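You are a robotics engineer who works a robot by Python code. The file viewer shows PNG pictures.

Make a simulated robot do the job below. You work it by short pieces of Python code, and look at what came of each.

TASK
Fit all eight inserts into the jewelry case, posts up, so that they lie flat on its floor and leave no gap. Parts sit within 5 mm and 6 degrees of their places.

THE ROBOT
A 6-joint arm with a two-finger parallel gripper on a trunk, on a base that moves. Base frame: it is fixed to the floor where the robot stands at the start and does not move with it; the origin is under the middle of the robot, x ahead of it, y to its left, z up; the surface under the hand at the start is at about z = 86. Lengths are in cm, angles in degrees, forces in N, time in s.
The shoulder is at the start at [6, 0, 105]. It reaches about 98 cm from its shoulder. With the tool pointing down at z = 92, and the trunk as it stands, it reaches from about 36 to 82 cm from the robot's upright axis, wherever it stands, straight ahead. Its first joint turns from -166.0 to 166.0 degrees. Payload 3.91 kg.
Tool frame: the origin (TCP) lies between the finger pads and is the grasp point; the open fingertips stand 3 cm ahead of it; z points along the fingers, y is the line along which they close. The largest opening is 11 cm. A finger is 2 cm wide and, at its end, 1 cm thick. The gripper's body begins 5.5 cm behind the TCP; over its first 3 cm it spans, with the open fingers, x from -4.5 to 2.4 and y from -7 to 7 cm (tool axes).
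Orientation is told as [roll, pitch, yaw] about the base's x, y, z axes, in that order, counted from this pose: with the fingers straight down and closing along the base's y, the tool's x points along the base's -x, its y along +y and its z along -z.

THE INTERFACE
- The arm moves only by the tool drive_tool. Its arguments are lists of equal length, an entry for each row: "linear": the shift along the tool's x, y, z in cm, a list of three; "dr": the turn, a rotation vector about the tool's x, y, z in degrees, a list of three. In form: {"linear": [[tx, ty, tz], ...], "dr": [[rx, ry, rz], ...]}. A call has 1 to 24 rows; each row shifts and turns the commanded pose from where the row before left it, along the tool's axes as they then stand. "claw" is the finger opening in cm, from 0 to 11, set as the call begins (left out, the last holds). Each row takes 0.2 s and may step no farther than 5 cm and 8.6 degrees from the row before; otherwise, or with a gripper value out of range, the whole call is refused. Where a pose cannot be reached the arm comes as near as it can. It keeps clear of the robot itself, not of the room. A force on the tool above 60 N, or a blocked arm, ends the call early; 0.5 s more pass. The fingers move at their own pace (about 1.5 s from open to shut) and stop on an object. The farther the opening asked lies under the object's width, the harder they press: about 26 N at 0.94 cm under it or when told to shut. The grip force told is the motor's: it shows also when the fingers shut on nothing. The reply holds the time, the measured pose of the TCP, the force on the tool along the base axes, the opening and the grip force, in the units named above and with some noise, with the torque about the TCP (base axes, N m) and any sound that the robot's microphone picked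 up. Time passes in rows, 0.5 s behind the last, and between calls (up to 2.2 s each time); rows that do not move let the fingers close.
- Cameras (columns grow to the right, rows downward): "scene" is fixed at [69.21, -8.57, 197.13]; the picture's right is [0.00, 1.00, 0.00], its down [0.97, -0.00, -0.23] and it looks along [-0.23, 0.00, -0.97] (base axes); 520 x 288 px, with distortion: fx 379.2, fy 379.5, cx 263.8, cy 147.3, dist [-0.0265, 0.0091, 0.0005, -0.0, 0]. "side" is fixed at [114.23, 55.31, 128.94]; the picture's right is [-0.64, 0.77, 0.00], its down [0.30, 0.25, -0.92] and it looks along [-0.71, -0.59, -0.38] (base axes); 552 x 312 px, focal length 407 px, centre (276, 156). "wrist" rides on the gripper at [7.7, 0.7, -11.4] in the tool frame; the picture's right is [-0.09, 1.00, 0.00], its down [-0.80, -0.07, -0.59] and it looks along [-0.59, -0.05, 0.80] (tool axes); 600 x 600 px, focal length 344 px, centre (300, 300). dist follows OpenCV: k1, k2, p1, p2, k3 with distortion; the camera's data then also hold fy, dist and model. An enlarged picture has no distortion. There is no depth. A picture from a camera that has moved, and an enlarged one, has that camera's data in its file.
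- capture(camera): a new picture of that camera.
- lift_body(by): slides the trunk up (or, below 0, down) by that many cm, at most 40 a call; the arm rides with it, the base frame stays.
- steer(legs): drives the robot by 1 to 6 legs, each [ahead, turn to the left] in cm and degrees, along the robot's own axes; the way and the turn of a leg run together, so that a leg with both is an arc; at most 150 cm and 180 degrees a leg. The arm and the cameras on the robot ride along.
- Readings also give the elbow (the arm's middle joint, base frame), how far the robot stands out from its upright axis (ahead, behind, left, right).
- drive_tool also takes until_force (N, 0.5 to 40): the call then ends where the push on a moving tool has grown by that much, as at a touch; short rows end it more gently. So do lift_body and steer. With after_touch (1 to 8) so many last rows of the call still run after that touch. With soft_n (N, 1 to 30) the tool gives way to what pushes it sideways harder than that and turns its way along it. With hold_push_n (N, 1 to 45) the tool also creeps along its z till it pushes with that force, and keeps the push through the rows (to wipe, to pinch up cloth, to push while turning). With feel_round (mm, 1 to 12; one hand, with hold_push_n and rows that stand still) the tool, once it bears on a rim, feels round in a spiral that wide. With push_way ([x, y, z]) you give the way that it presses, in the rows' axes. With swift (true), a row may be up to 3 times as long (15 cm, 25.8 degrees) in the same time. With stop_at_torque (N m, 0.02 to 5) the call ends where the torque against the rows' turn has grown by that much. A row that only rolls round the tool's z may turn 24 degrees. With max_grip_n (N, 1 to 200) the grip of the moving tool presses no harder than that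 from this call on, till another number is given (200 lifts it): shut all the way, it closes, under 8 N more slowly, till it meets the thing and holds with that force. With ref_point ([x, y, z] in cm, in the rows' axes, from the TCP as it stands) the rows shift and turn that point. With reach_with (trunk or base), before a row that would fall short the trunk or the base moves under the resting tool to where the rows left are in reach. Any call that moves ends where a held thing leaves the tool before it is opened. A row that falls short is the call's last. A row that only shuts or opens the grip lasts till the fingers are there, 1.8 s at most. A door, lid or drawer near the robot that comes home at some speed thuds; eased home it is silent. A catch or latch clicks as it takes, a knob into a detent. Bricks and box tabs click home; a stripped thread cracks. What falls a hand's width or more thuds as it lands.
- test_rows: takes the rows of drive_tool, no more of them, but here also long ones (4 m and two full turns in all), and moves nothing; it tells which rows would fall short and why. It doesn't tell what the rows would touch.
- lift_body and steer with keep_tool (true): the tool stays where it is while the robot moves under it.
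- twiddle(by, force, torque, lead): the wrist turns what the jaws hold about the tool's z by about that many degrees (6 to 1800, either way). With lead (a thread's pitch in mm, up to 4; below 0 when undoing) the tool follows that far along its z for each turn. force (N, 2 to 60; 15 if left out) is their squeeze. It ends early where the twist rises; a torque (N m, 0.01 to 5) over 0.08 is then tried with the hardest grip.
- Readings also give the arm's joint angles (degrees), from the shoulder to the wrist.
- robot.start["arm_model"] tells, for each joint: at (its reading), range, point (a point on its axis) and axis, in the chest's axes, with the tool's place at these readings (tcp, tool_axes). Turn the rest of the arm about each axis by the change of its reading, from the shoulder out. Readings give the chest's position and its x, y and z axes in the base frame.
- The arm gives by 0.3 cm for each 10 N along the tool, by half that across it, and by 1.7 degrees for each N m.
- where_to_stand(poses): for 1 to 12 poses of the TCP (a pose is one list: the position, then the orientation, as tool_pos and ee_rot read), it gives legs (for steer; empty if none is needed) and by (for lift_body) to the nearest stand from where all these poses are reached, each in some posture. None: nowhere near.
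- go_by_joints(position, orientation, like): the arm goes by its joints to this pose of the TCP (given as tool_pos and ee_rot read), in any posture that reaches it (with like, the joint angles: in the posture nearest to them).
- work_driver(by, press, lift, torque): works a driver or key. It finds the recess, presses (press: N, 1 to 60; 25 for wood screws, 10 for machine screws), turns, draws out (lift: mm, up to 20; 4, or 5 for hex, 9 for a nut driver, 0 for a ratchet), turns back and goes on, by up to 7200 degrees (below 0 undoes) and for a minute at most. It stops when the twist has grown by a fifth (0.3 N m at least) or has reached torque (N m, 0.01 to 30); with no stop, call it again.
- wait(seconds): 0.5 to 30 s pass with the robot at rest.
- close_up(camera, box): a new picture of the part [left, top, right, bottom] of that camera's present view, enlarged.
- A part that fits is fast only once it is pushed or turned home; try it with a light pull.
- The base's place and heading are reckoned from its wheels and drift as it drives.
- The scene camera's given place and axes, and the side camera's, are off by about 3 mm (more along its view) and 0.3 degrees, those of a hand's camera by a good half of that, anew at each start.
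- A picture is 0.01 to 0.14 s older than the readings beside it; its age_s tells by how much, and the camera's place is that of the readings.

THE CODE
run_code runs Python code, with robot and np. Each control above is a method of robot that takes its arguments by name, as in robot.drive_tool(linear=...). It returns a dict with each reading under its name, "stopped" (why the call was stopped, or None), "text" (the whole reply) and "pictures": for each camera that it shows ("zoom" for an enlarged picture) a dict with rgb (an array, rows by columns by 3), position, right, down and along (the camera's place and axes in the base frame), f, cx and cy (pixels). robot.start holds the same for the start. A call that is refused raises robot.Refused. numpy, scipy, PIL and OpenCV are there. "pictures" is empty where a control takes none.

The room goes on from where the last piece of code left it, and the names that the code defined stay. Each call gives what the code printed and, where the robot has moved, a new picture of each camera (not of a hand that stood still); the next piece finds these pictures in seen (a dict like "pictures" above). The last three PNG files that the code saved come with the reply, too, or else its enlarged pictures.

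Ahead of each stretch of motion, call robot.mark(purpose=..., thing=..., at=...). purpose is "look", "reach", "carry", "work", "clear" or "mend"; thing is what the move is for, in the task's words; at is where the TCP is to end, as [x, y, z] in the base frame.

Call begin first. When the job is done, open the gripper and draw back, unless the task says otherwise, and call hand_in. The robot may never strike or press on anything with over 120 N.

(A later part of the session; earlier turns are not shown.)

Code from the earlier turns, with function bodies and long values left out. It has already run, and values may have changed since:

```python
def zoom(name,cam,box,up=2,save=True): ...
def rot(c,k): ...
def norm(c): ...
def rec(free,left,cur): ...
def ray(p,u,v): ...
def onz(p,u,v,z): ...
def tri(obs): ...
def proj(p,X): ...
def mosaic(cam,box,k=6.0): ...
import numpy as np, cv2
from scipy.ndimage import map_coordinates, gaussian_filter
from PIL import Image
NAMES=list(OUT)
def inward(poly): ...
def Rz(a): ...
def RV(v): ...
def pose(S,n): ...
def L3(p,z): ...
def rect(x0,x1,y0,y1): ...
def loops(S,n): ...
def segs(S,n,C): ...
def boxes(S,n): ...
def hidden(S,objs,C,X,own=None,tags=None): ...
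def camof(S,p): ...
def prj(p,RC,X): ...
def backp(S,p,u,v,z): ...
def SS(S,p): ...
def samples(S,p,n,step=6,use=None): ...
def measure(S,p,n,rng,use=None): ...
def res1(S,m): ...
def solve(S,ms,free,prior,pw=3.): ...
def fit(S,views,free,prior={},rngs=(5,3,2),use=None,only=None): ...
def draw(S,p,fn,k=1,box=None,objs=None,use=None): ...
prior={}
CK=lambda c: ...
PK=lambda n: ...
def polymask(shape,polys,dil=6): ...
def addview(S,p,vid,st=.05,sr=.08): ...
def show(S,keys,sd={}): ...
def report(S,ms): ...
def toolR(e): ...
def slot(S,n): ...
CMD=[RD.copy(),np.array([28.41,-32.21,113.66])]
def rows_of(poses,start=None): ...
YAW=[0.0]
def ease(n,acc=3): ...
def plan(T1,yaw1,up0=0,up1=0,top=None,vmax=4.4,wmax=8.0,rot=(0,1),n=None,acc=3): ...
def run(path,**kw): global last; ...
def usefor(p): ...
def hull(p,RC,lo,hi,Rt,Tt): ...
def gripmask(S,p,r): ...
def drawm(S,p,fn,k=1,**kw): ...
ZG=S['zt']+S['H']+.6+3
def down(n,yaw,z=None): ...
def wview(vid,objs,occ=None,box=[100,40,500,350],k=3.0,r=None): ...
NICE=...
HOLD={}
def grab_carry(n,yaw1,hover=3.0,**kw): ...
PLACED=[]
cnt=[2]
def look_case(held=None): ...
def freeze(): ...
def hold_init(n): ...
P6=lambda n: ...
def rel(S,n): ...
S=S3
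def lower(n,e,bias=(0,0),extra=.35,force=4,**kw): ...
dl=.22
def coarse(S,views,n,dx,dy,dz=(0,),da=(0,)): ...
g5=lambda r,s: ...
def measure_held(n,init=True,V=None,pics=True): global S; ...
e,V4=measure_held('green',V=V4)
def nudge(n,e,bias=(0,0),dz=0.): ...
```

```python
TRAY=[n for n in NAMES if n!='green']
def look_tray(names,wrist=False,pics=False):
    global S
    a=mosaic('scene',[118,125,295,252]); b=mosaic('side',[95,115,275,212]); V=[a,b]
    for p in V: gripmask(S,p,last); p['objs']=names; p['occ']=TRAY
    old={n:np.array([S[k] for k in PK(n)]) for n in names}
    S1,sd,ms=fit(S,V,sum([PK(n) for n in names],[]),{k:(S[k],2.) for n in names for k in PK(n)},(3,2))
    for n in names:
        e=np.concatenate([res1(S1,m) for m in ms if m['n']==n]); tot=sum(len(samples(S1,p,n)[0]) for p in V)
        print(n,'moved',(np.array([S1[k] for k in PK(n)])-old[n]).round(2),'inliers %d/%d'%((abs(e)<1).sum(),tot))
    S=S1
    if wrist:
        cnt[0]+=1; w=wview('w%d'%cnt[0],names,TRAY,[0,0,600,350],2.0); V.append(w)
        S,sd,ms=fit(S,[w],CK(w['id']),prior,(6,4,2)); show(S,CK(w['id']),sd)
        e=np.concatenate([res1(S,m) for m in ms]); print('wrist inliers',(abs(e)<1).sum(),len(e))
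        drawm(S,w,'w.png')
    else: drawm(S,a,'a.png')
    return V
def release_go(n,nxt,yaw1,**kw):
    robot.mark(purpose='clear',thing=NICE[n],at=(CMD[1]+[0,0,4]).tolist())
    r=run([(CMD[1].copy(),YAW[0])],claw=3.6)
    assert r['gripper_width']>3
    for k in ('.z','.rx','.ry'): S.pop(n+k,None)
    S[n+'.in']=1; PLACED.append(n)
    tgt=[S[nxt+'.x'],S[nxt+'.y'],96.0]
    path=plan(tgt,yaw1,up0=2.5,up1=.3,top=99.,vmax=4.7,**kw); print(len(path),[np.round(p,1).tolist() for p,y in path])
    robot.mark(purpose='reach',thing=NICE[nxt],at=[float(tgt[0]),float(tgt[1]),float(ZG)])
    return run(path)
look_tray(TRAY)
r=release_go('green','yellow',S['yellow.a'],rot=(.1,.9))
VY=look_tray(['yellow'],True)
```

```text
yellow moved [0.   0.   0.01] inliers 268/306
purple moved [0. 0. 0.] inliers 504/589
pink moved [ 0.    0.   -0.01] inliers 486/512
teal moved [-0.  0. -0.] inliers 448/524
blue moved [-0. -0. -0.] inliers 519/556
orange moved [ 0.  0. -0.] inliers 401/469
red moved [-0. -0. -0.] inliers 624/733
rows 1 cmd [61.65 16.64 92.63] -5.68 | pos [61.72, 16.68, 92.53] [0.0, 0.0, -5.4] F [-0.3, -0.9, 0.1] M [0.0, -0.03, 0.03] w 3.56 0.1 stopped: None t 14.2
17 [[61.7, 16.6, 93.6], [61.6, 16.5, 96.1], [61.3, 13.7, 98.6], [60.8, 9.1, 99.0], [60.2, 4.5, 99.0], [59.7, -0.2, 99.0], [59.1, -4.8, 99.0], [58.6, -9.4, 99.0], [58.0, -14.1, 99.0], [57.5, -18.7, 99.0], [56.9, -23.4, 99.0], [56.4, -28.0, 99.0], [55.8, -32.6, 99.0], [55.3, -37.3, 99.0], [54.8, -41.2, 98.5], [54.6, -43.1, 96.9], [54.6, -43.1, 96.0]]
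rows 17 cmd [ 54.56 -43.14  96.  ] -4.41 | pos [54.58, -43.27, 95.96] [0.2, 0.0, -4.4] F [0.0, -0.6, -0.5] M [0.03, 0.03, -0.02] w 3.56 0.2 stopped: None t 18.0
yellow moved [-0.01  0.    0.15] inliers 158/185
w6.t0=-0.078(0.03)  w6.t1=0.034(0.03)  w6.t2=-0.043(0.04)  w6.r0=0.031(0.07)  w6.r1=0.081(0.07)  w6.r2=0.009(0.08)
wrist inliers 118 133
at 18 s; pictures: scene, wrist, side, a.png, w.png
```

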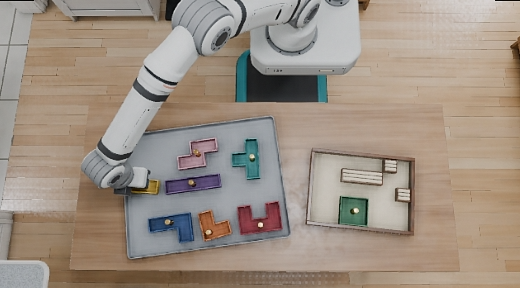

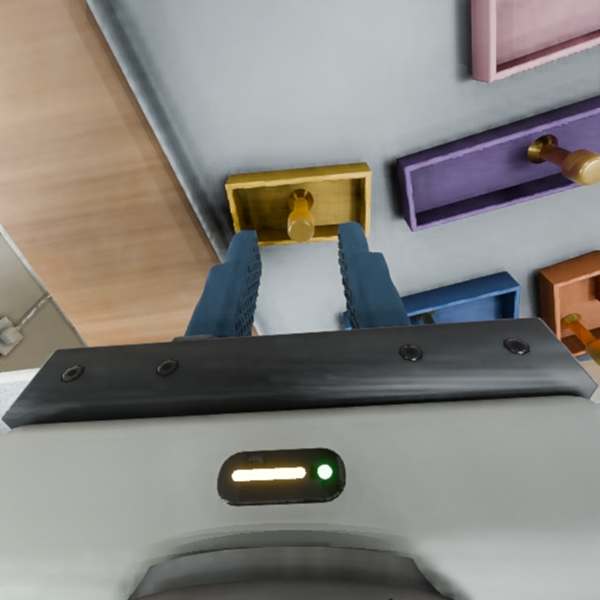

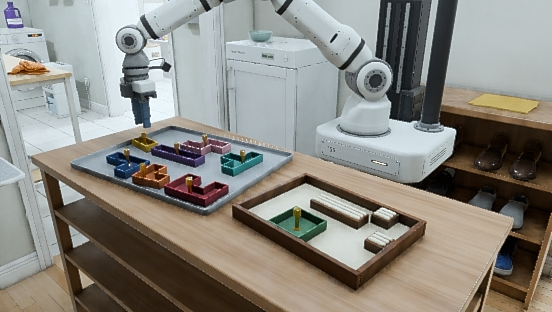

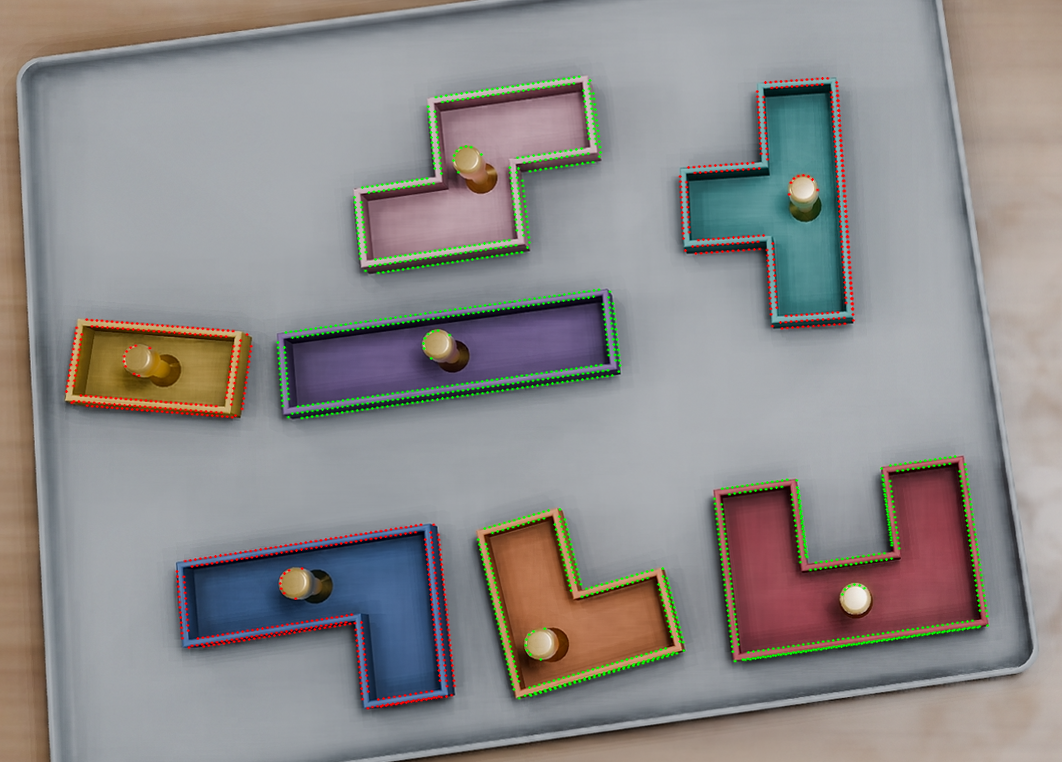

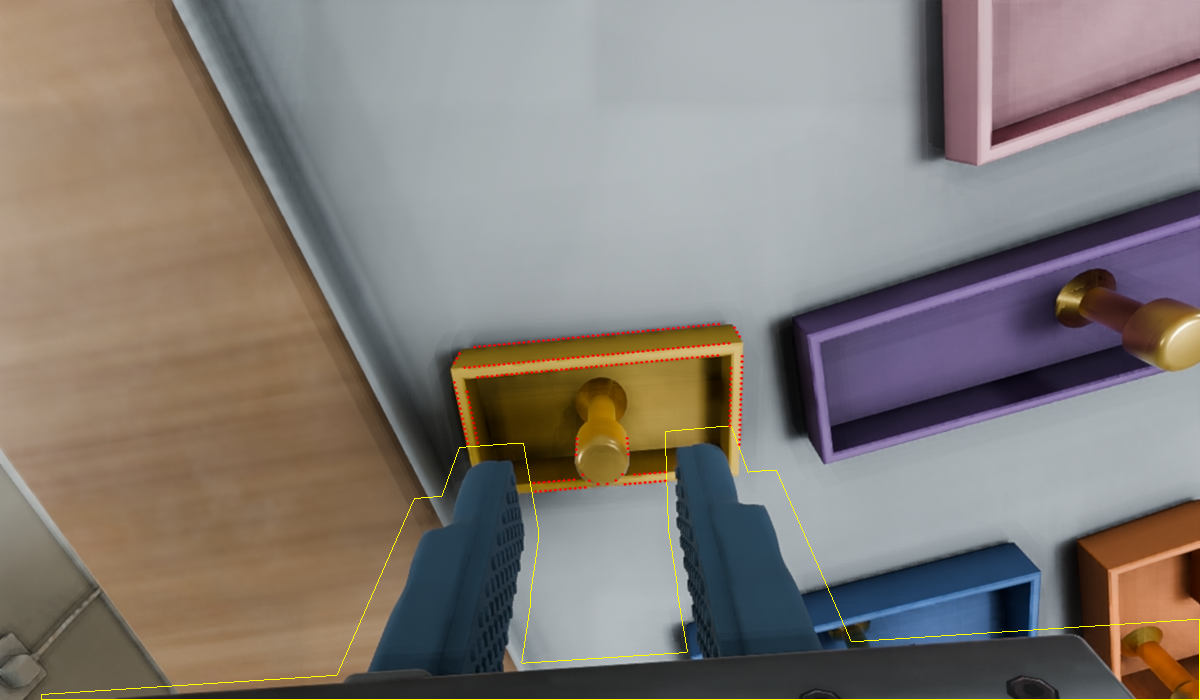

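```python
def check_case(pic=False):
    global S
    a=mosaic('scene',[298,140,424,243]); b=mosaic('side',[225,165,433,297])
    for p in (a,b): gripmask(S,p,last); p['objs']=['case']+PLACED
    old=np.array([S[k] for k in PK('case')]); oth=sum([PK(m) for m in PLACED],[])
    S,sd,ms=fit(S,[a,b],PK('case')+oth,{k:(S[k],.3 if k[-1]!='a' else 1.5) for k in oth},(2.5,2))
    for n in ['case']+PLACED:
        e=np.concatenate([res1(S,m) for m in ms if m['n']==n]); tot=sum(len(samples(S,p,n)[0]) for p in (a,b))
        print(n,(np.array([S[k] for k in PK('case')])-old).round(2) if n=='case' else rel(S,n)[[0,1,3]].round(3),'inliers %d/%d'%((abs(e)<1).sum(),tot))
        assert (abs(e)<1).sum()>.55*tot
    if pic: Image.fromarray(a['rgb']).save('a.png'); Image.fromarray(b['rgb']).save('b.png')
    return a,b
def pick_carry(n,yawp=None,turn=None,hover=2.8,**kw):
    global last
    check_case()
    yawp=YAW[0] if yawp is None else yawp
    path=down(n,yawp); robot.mark(purpose='reach',thing=NICE[n],at=path[-1][0].tolist()); r=run(path)
    assert not r['stopped'] and np.linalg.norm(r['ft_force'])<3
    # is the post still between the fingers?
    cnt[0]+=1; w=wview('w%d'%cnt[0],[n],TRAY,[100,60,500,350],2.0)
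    S1,sd,ms=fit(S,[w],CK(w['id']),prior,(6,4,2)); e=np.concatenate([res1(S1,m) for m in ms]); tot=len(samples(S1,w,n)[0]); print('wrist check',(abs(e)<1).sum(),tot)
    assert (abs(e)<1).sum()>.6*tot
    d=slot(S,n)[1]-S[n+'.a']
    if turn is not None: d=turn+(d-turn+180)%360-180
    r=grab_carry(n,YAW[0]+d,hover,**kw); TRAY.remove(n)
    return r
r=pick_carry('yellow',rot=(.1,.9),acc=4)
e,V=measure_held('yellow')
```

```text
case [ 0.    0.01 -0.01] inliers 1770/1990
green [0.047 0.079 0.12 ] inliers 442/506
rows 5 cmd [ 54.55 -43.14  92.16] -4.41 | pos [54.56, -43.3, 92.14] [0.1, 0.0, -4.4] F [0.1, -0.2, -0.3] M [0.0, 0.0, -0.01] w 3.56 0.1 stopped: None t 19.4
wrist check 110 229
Traceback (most recent call last):
  File "code25", line 28, in <module>
    r=pick_carry('yellow',rot=(.1,.9),acc=4)
  File "code25", line 23, in pick_carry
    assert (abs(e)<1).sum()>.6*tot
           ^^^^^^^^^^^^^^^^^^^^^^^
AssertionError
at 19 s; pictures: scene, wrist, side, 245_zoom.png, 247_zoom.png, 248_zoom.png
```

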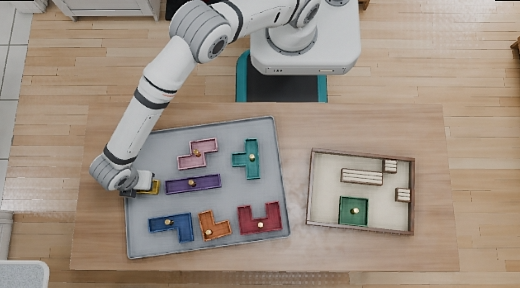

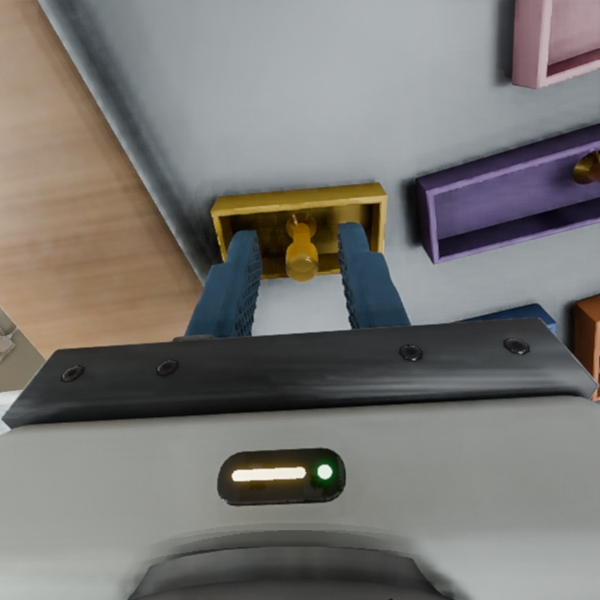

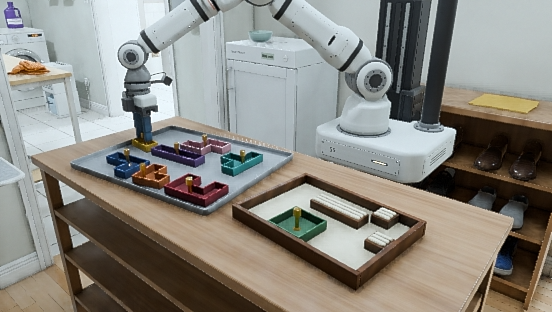

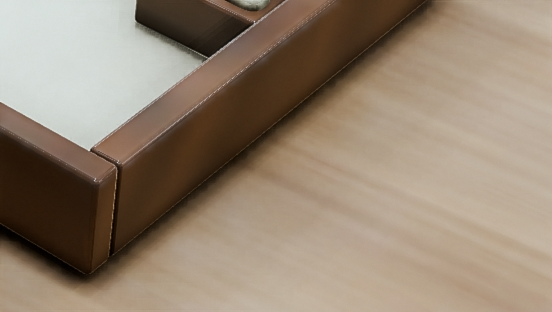

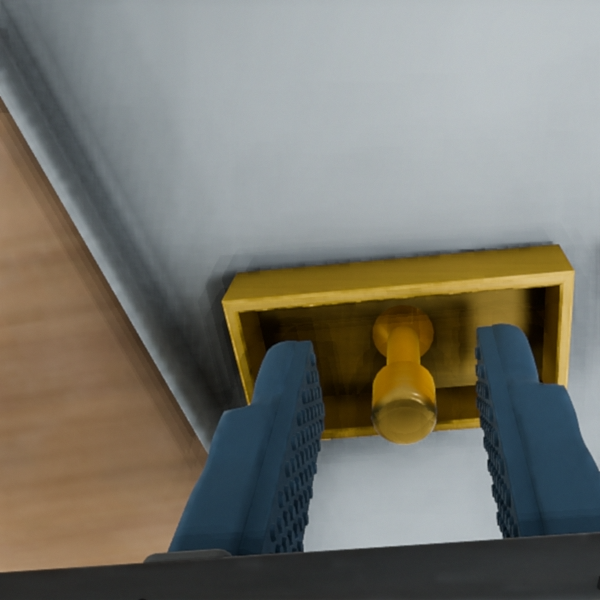

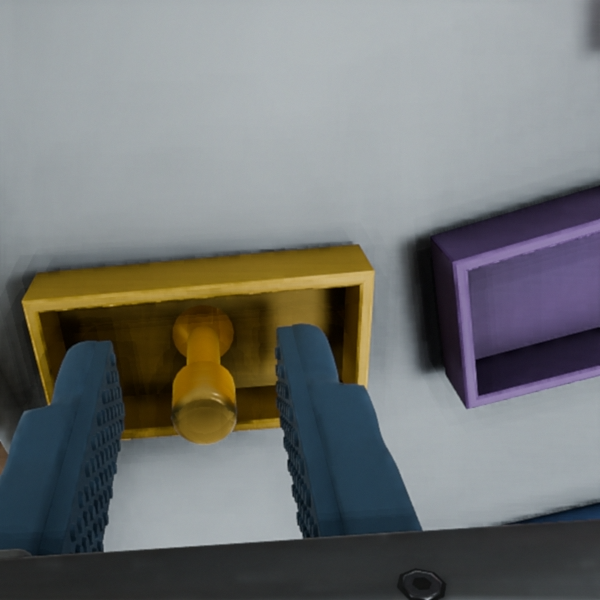

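```python
def pick_carry(n,yawp=None,turn=None,hover=2.8,descend=True,**kw):
    if descend:
        check_case()
        yawp=YAW[0] if yawp is None else yawp
        path=down(n,yawp); robot.mark(purpose='reach',thing=NICE[n],at=path[-1][0].tolist()); r=run(path)
        assert not r['stopped'] and np.linalg.norm(r['ft_force'])<3
        b=mosaic('side',[95,115,275,212]); gripmask(S,b,last); b['objs']=[n]; b['occ']=TRAY
        m=measure(S,b,n,2.5); e=res1(S,m); tot=len(samples(S,b,n)[0]); print('still there:',(abs(e)<1.2).sum(),tot)
        assert (abs(e)<1.2).sum()>.45*tot
    d=slot(S,n)[1]-S[n+'.a']
    if turn is not None: d=turn+(d-turn+180)%360-180
    r=grab_carry(n,YAW[0]+d,hover,**kw); TRAY.remove(n)
    return r
r=pick_carry('yellow',descend=False,rot=(.1,.9),acc=4)
e,V=measure_held('yellow')
```

```text
rows 1 cmd [ 54.55 -43.14  92.16] -4.41 | pos [54.57, -43.27, 92.15] [0.1, 0.0, -4.4] F [-1.2, -0.5, 0.3] M [0.02, 0.0, 0.03] w 1.25 26.3 stopped: None t 20.4
18 [[54.6, -43.1, 92.8], [54.6, -43.1, 94.6], [54.6, -43.1, 97.5], [54.9, -41.0, 100.7], [55.6, -36.6, 101.3], [56.3, -32.2, 101.3], [57.0, -27.8, 101.3], [57.7, -23.3, 101.3], [58.4, -18.9, 101.3], [59.1, -14.5, 101.3], [59.8, -10.1, 101.3], [60.6, -5.6, 101.3], [61.3, -1.2, 101.3], [62.0, 3.2, 101.3], [62.6, 7.0, 100.4], [62.8, 8.4, 98.0], [62.8, 8.4, 96.2], [62.8, 8.4, 95.5]]
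rows 18 cmd [62.8   8.44 95.5 ] -6.0 | pos [62.83, 8.4, 95.52] [-0.2, 0.0, -6.1] F [0.1, 0.4, -1.2] M [0.03, 0.03, 0.0] w 1.25 26.4 stopped: None t 24.4
fixed cams [-0.265 -0.222  2.65   0.331 -0.383 -0.033]
wrist      [-0.049  0.012  2.814 -0.036 -0.069 -0.174]
all        [-0.057  0.009  2.814 -0.041 -0.199 -0.187]
yellow.x=62.748(0.02)  yellow.y=8.458(0.02)  yellow.a=-5.887(0.26)  yellow.z=89.823(0.02)  yellow.rx=-0.199(0.24)  yellow.ry=-0.187(0.41)  case.x=55.863(0.01)  case.y=19.207(0.01)  case.a=-5.847(0.06)
   green [0.059 0.073 0.12 ] sd [0.01, 0.01, 0.14]
piece - cmd [-0.055  0.018 -5.678]
at 24 s; pictures: scene, wrist, side, w.png, b.png
```

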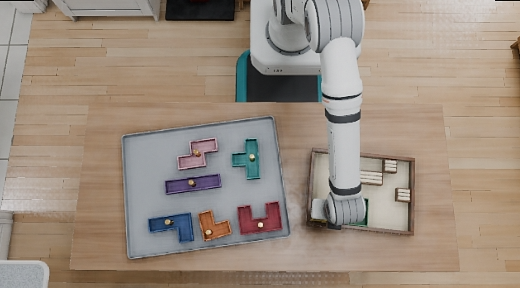

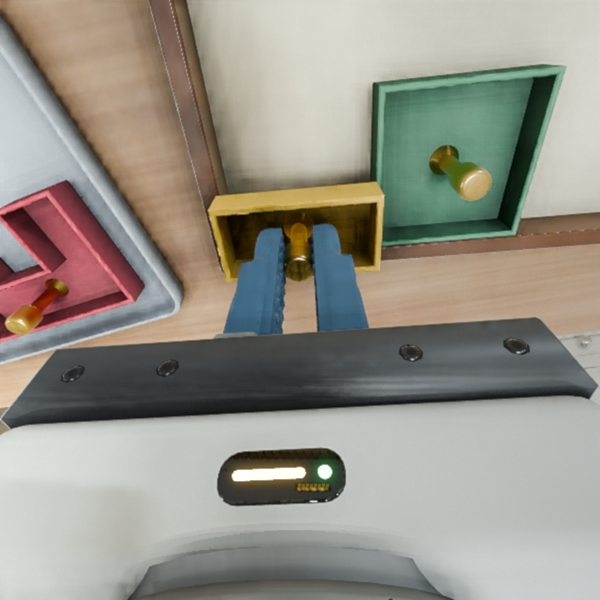

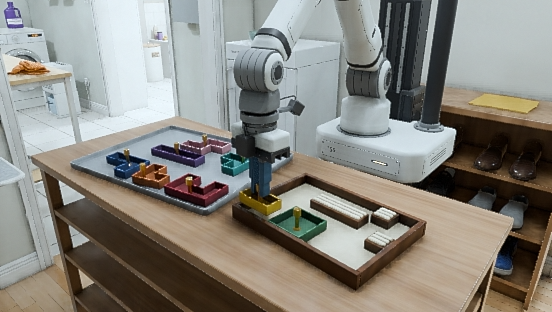

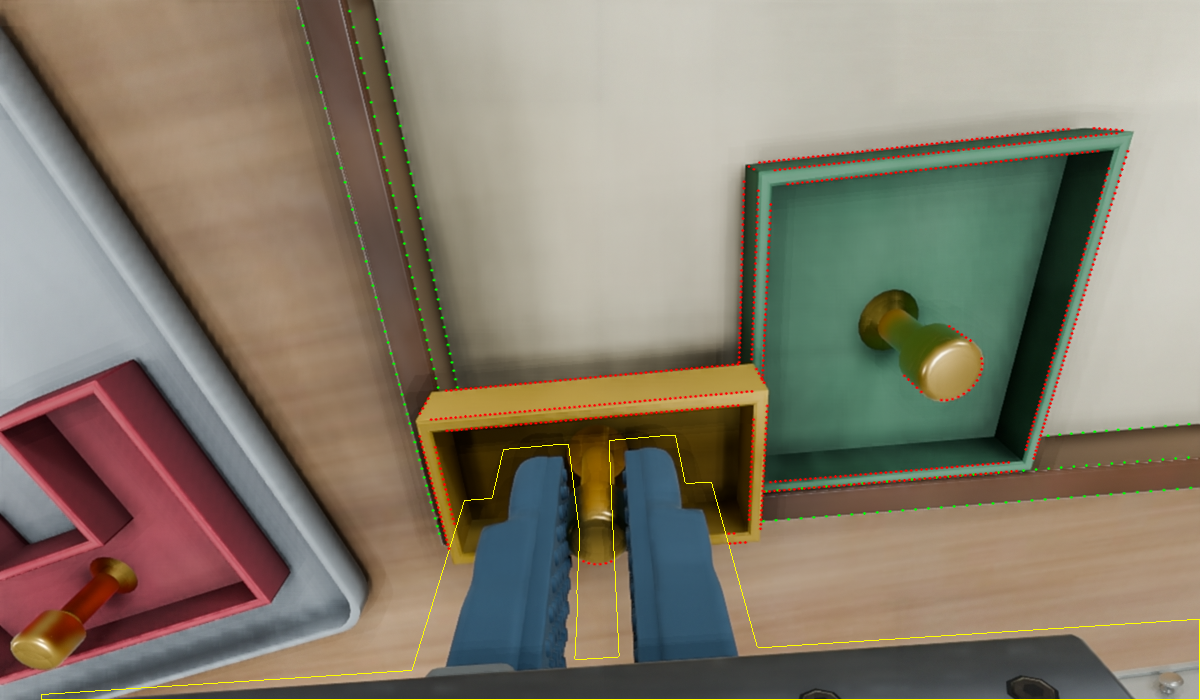

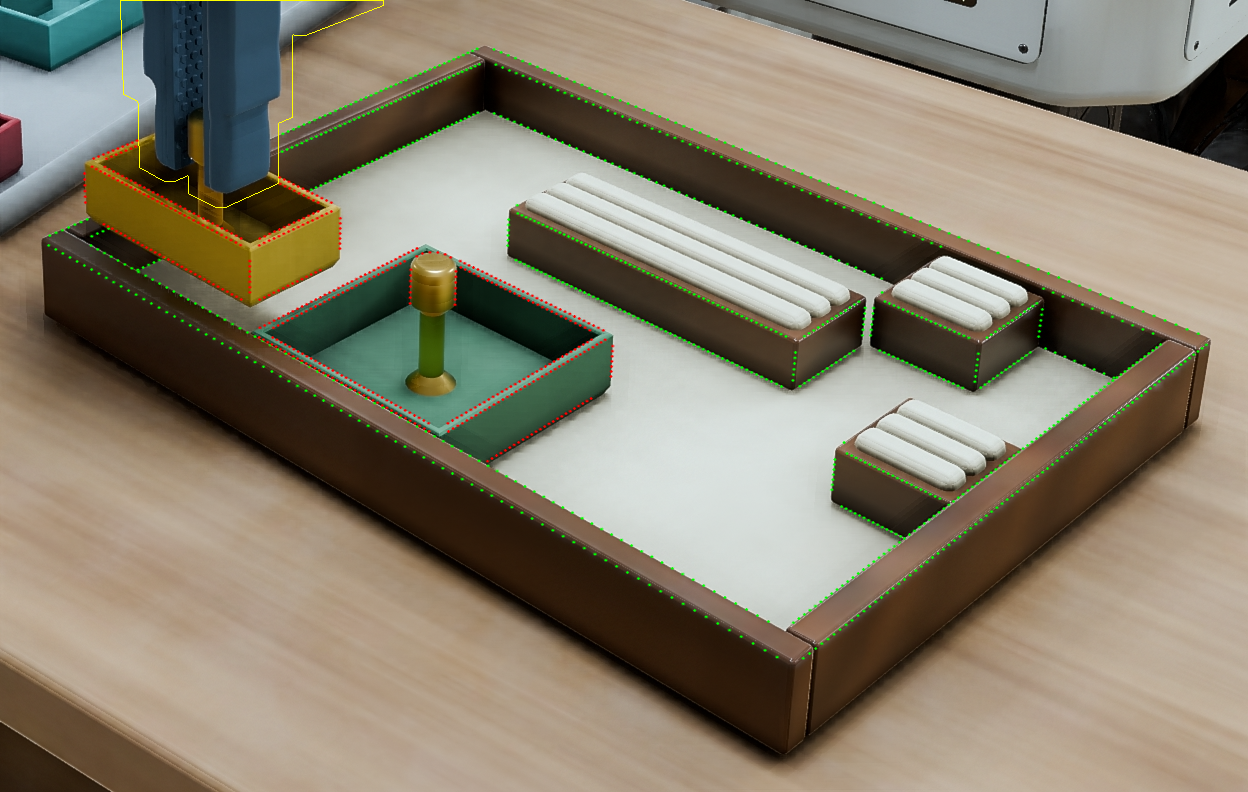

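```python
r=lower('yellow',e,bias=(0.01,0.01),extra=.22)
e,V=measure_held('yellow')
```

```text
rows 11 cmd [62.87  8.43 92.49] -5.96 | pos [62.86, 8.38, 94.44] [-0.2, 0.0, -6.1] F [-0.6, -0.8, -0.6] M [-0.01, -0.02, 0.03] w 1.25 25.7 stopped: stopped in row 4: the force on the tool changed by as much as was asked; the commanded pose now lies on the row's line, as far along as the tool got t 25.8
time_s: 25.8
tool_pos: [62.86, 8.38, 94.44]
ee_rot: [-0.2, 0.0, -6.1]
ft_force: [-0.6, -0.8, -0.6]
moment: [-0.01, -0.02, 0.03]
gripper_width: 1.25
grip_force: 25.7
 expected floor at 92.69
fixed cams [-0.201 -0.316  1.714  0.329 -0.483 -0.041]
wrist      [ 0.04  -0.061  1.894 -0.052 -0.038 -0.155]
all        [ 0.032 -0.06   1.9   -0.099 -0.309 -0.162]
yellow.x=62.828(0.03)  yellow.y=8.375(0.02)  yellow.a=-5.949(0.26)  yellow.z=88.909(0.02)  yellow.rx=-0.309(0.24)  yellow.ry=-0.162(0.43)  case.x=55.863(0.01)  case.y=19.202(0.01)  case.a=-5.850(0.06)
   green [0.058 0.076 0.135] sd [0.01, 0.01, 0.13]
piece - cmd [-0.041 -0.059 -5.531]
at 26 s; pictures: scene, wrist, side, w.png, b.png
```

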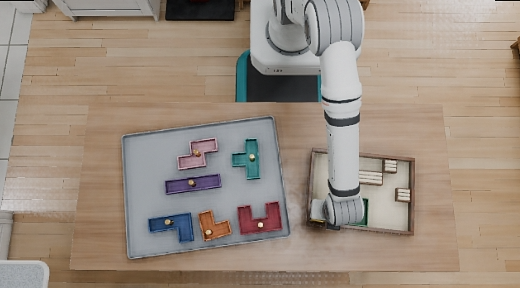

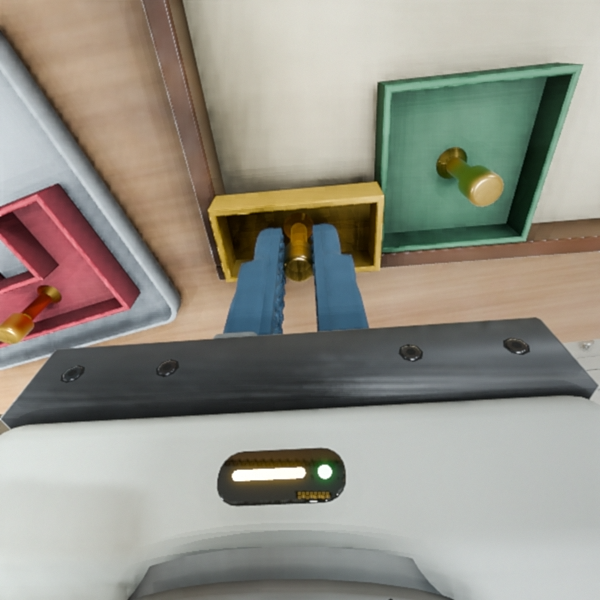

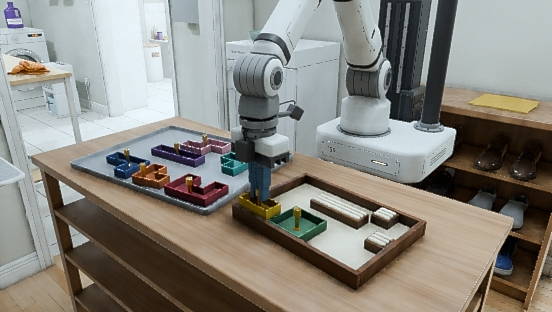

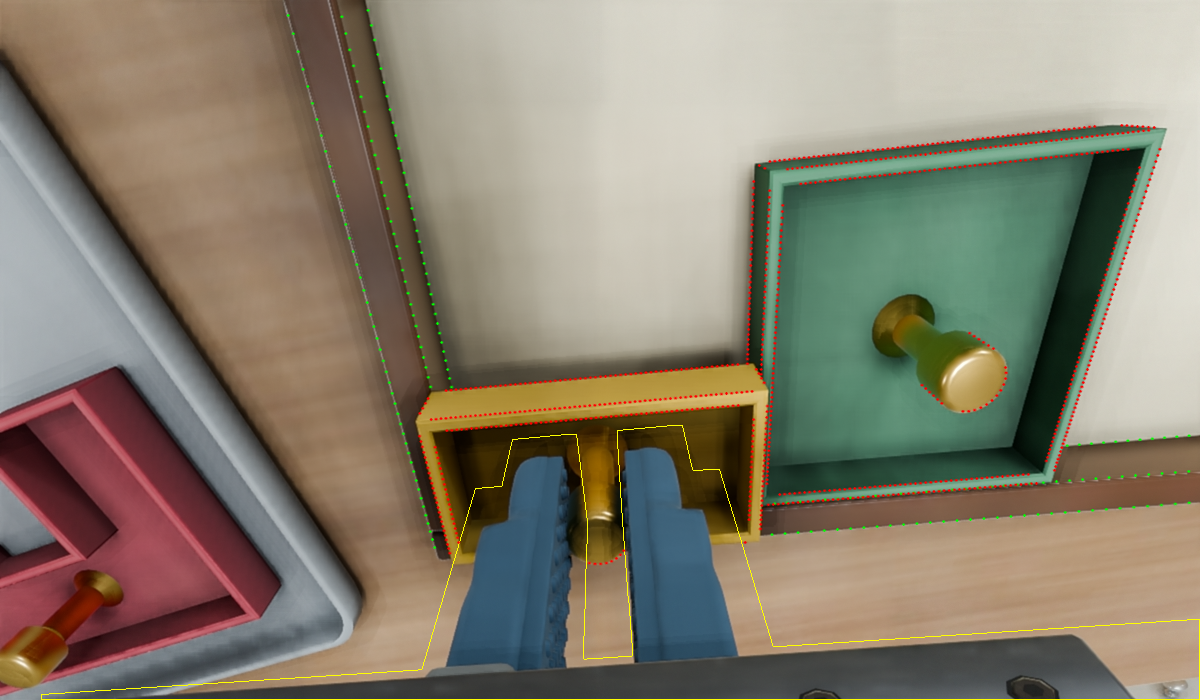

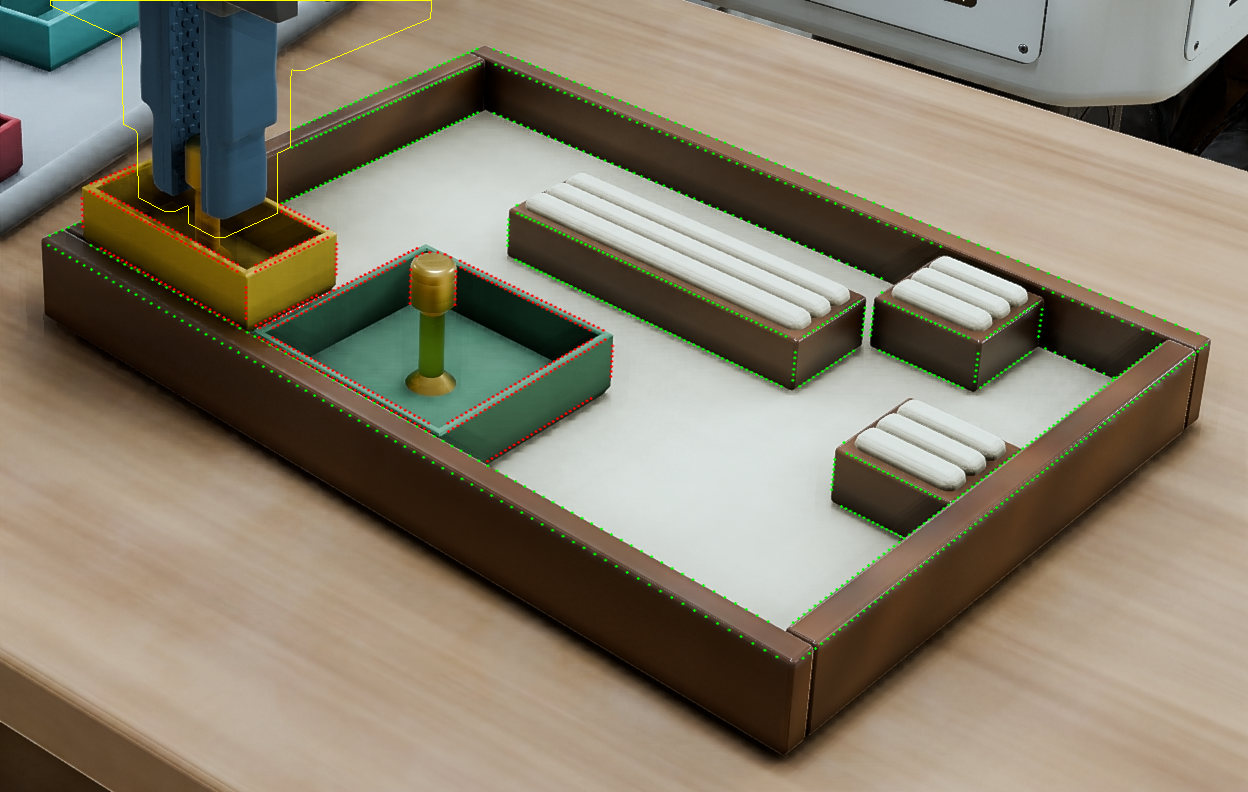

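```python
CMD[1]=np.r_[CMD[1][:2],94.54]
def lower(n,e,bias=(0,0),extra=.2,force=8,zs=None,**kw):
    R,_=pose(S,'case'); d=R@np.array([bias[0]-e[0],bias[1]-e[1],0]); T0=CMD[1].copy(); y0=YAW[0]
    depth=e[2]
    hs=[h for h in (2.55,2.25,2.0,1.75,1.45,1.05,.65,.35,.15,.03,-.06,-.14) if h<depth-.03 and h>-extra] if zs is None else zs
    path=[(T0+d-[0,0,depth-h],y0-e[3]) for h in hs]
    robot.mark(purpose='carry',thing=NICE[n],at=(T0+d-[0,0,depth]).tolist())
    r=run(path,until_force=force,**kw)
    print('expected floor at',round(T0[2]-depth,2))
    if r['stopped']: CMD[1]=np.r_[CMD[1][:2],r['tool_pos'][2]]
    return r
r=lower('yellow',e,bias=(0.0,0.02),zs=[1.87,1.7,1.45,1.05,.65,.35,.15,.03,-.06,-.12])
e,V=measure_held('yellow')
```

```text
rows 10 cmd [62.85  8.52 92.52] -5.86 | pos [62.81, 8.49, 92.59] [0.0, 0.0, -6.0] F [0.5, -1.4, 2.2] M [0.09, 0.04, 0.01] w 1.25 25.7 stopped: None t 28.1
expected floor at 92.64
fixed cams [ 0.129  0.15   0.098 -0.127 -0.19  -0.105]
wrist      [ 0.041  0.066  0.006 -0.042 -0.009 -0.12 ]
all        [ 0.035  0.058  0.019 -0.121 -0.215 -0.172]
yellow.x=62.839(0.03)  yellow.y=8.494(0.02)  yellow.a=-5.978(0.27)  yellow.z=87.028(0.02)  yellow.rx=-0.215(0.23)  yellow.ry=-0.172(0.44)  case.x=55.860(0.01)  case.y=19.205(0.01)  case.a=-5.857(0.06)
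   green [0.063 0.069 0.198] sd [0.01, 0.01, 0.12]
piece - cmd [-0.006 -0.023 -5.492]
at 28 s; pictures: scene, wrist, side, w.png, b.png
```

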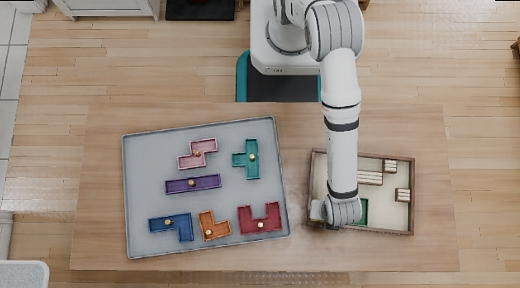

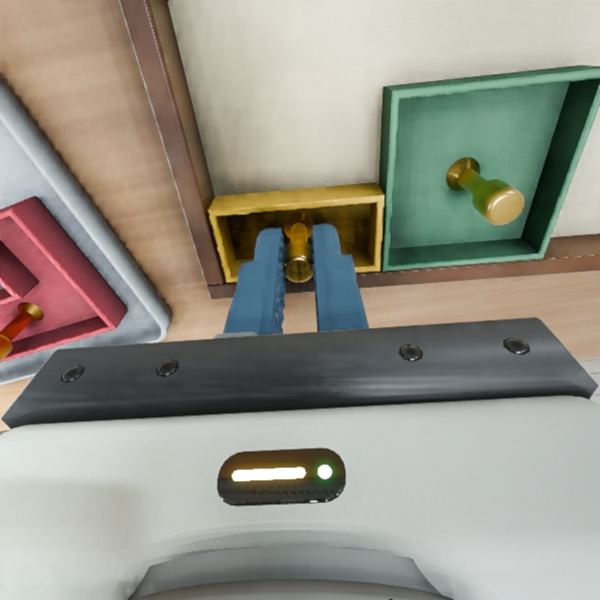

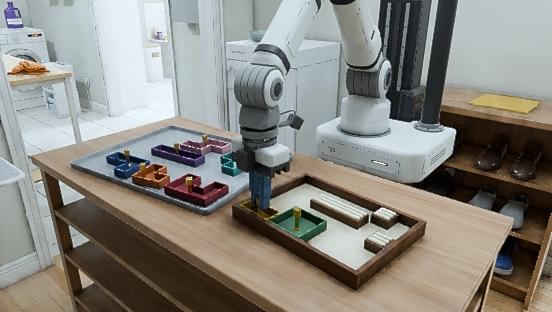

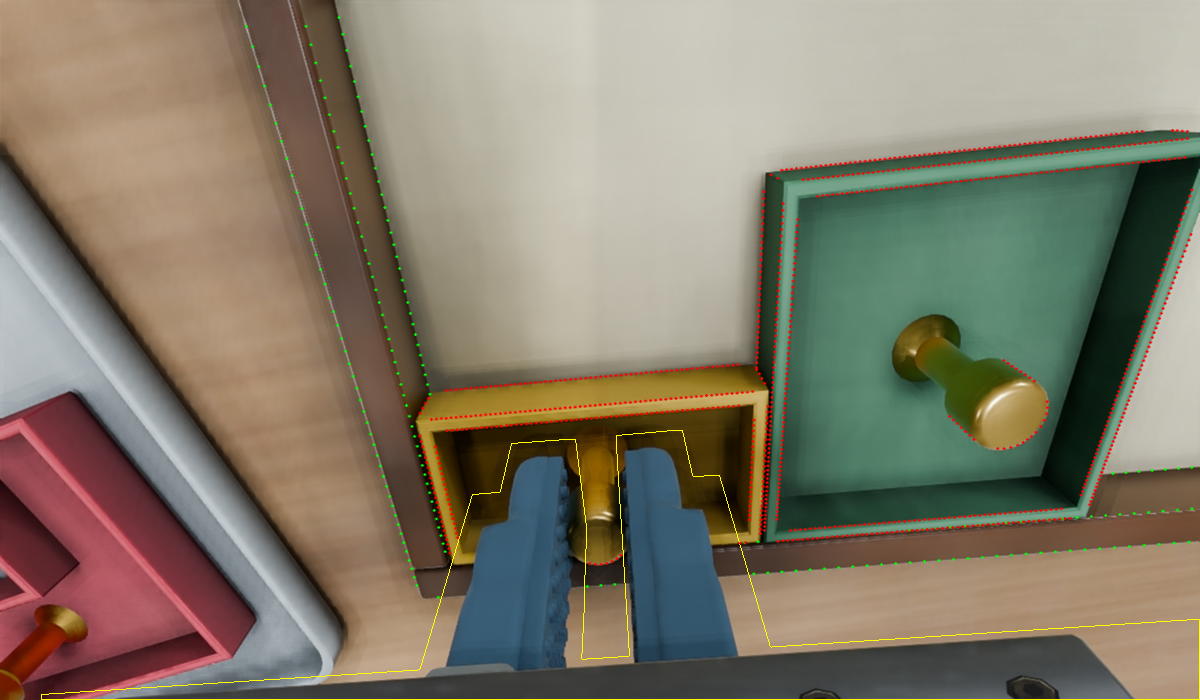

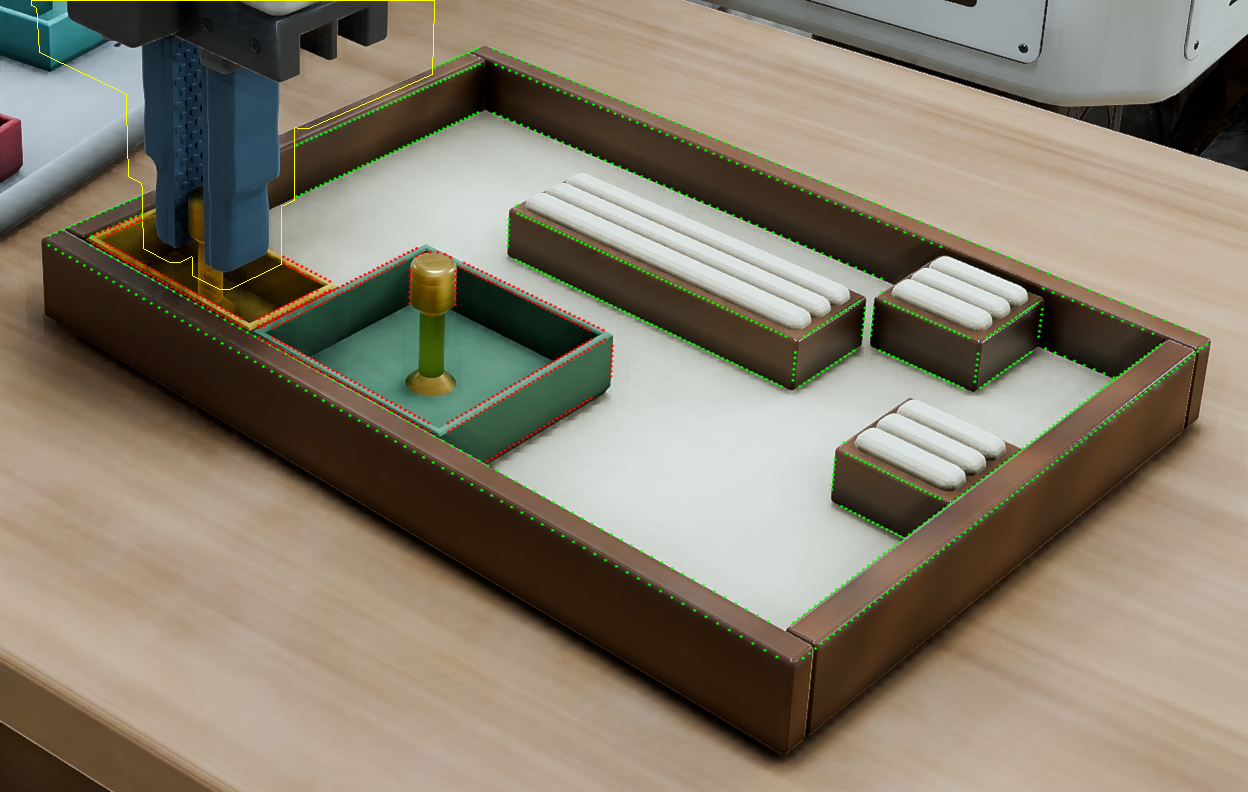

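```python
CMD[1]=CMD[1]+[0,0,.06]
r=release_go('yellow','pink',S['pink.a'],rot=(.1,.9),acc=4)
VY=look_tray(['pink'],True)
```

```text
rows 1 cmd [62.85  8.52 92.58] -5.86 | pos [62.93, 8.55, 92.43] [0.0, 0.0, -5.9] F [0.2, 1.1, 0.1] M [-0.02, -0.01, -0.01] w 3.53 0.0 stopped: None t 28.9
14 [[62.8, 8.5, 93.3], [62.8, 8.5, 95.1], [62.3, 7.5, 97.8], [60.6, 4.0, 99.0], [58.6, -0.2, 99.0], [56.6, -4.3, 99.0], [54.6, -8.5, 99.0], [52.6, -12.6, 99.0], [50.6, -16.7, 99.0], [48.5, -20.9, 99.0], [46.7, -24.6, 98.9], [45.5, -27.2, 98.1], [45.0, -28.1, 96.7], [45.0, -28.2, 96.0]]
rows 14 cmd [ 45.   -28.17  96.  ] 8.41 | pos [44.94, -28.14, 95.92] [0.0, 0.0, 8.2] F [-0.1, 0.9, -0.2] M [0.0, -0.03, -0.02] w 3.53 0.0 stopped: None t 32.1
pink moved [-0.   -0.   -0.06] inliers 316/348
w11.t0=0.032(0.02)  w11.t1=0.055(0.03)  w11.t2=-0.014(0.03)  w11.r0=0.057(0.07)  w11.r1=-0.014(0.07)  w11.r2=-0.024(0.07)
wrist inliers 220 244
at 32 s; pictures: scene, wrist, side, w.png
```

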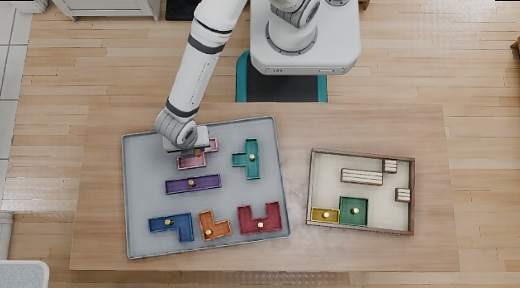

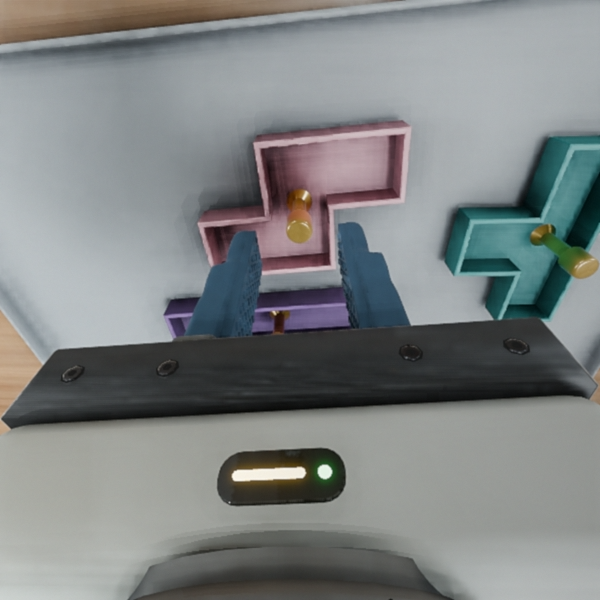

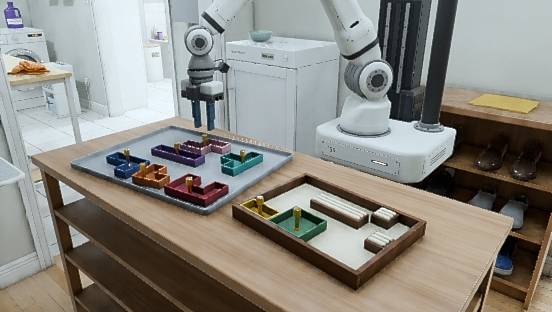

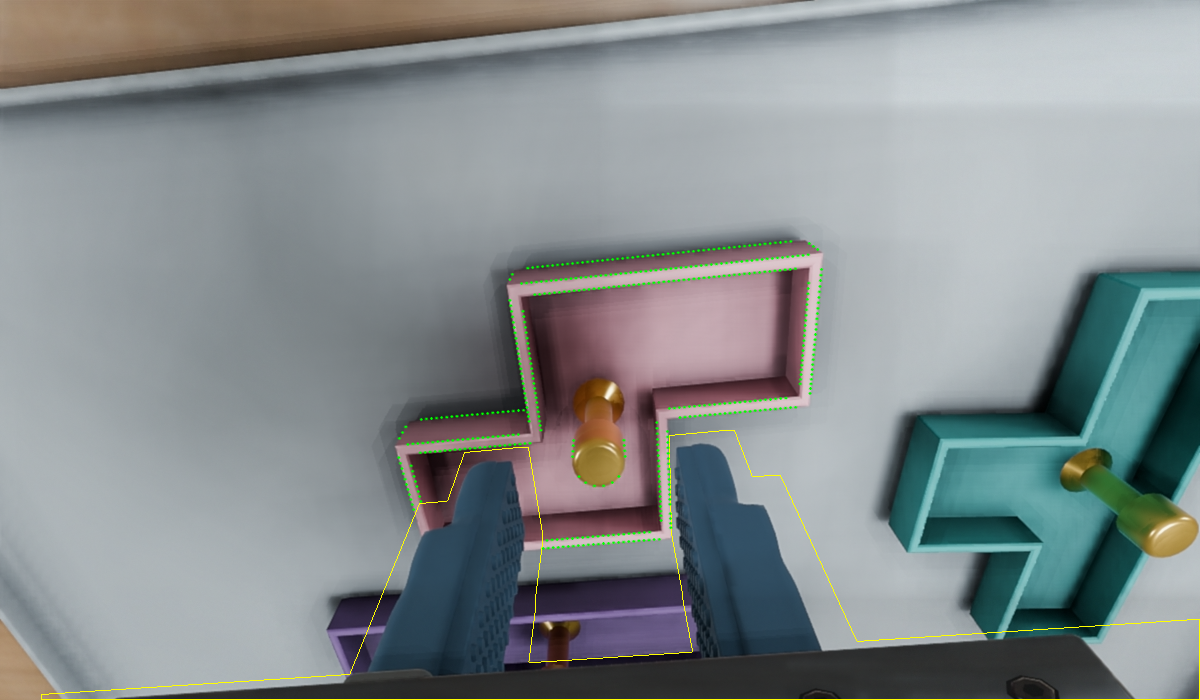

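```python
r=pick_carry('pink',rot=(.1,.9),acc=4)
e,V=measure_held('pink')
```

```text
case [ 0. -0.  0.] inliers 1743/1968
green [0.05  0.079 0.127] inliers 423/493
yellow [ 0.005  0.055 -0.128] inliers 289/308
rows 5 cmd [ 44.99 -28.17  92.16] 8.41 | pos [44.96, -28.19, 92.03] [0.0, 0.0, 8.1] F [0.2, -0.1, -0.9] M [-0.04, 0.0, 0.01] w 3.53 0.2 stopped: None t 33.4
still there: 141 171
rows 1 cmd [ 44.99 -28.17  92.16] 8.41 | pos [44.97, -28.18, 92.02] [0.1, -0.1, 8.4] F [-1.3, -0.1, 0.9] M [-0.04, 0.0, 0.0] w 1.28 26.2 stopped: None t 34.4
15 [[45.0, -28.2, 92.9], [45.0, -28.2, 94.7], [45.0, -28.1, 97.8], [45.8, -25.7, 100.8], [47.1, -21.3, 101.3], [48.5, -16.8, 101.3], [49.9, -12.3, 101.3], [51.2, -7.8, 101.3], [52.6, -3.4, 101.3], [54.0, 1.1, 101.3], [55.4, 5.6, 101.3], [56.6, 9.5, 100.5], [57.0, 11.0, 98.1], [57.0, 11.0, 96.2], [57.0, 11.0, 95.5]]
rows 15 cmd [57.04 11.04 95.5 ] -5.79 | pos [56.95, 10.94, 95.52] [0.2, 0.2, -5.7] F [-0.2, 0.0, 0.0] M [-0.01, -0.02, -0.03] w 1.28 26.1 stopped: None t 37.8
fixed cams [0.011 0.014 2.817 0.284 0.101 0.152]
wrist      [0.036 0.018 2.811 0.336 0.116 0.065]
all        [0.013 0.019 2.821 0.286 0.101 0.134]
pink.x=57.050(0.02)  pink.y=11.053(0.01)  pink.a=-5.550(0.12)  pink.z=89.830(0.01)  pink.rx=0.101(0.15)  pink.ry=0.134(0.22)  case.x=55.860(0.01)  case.y=19.197(0.01)  case.a=-5.837(0.06)
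   green [0.054 0.081 0.196] sd [0.01, 0.01, 0.21]
   yellow [ 0.008  0.059 -0.106] sd [0.01, 0.02, 0.31]
piece - cmd [ 0.015  0.012 -5.671]
at 38 s; pictures: scene, wrist, side, w.png, b.png
```

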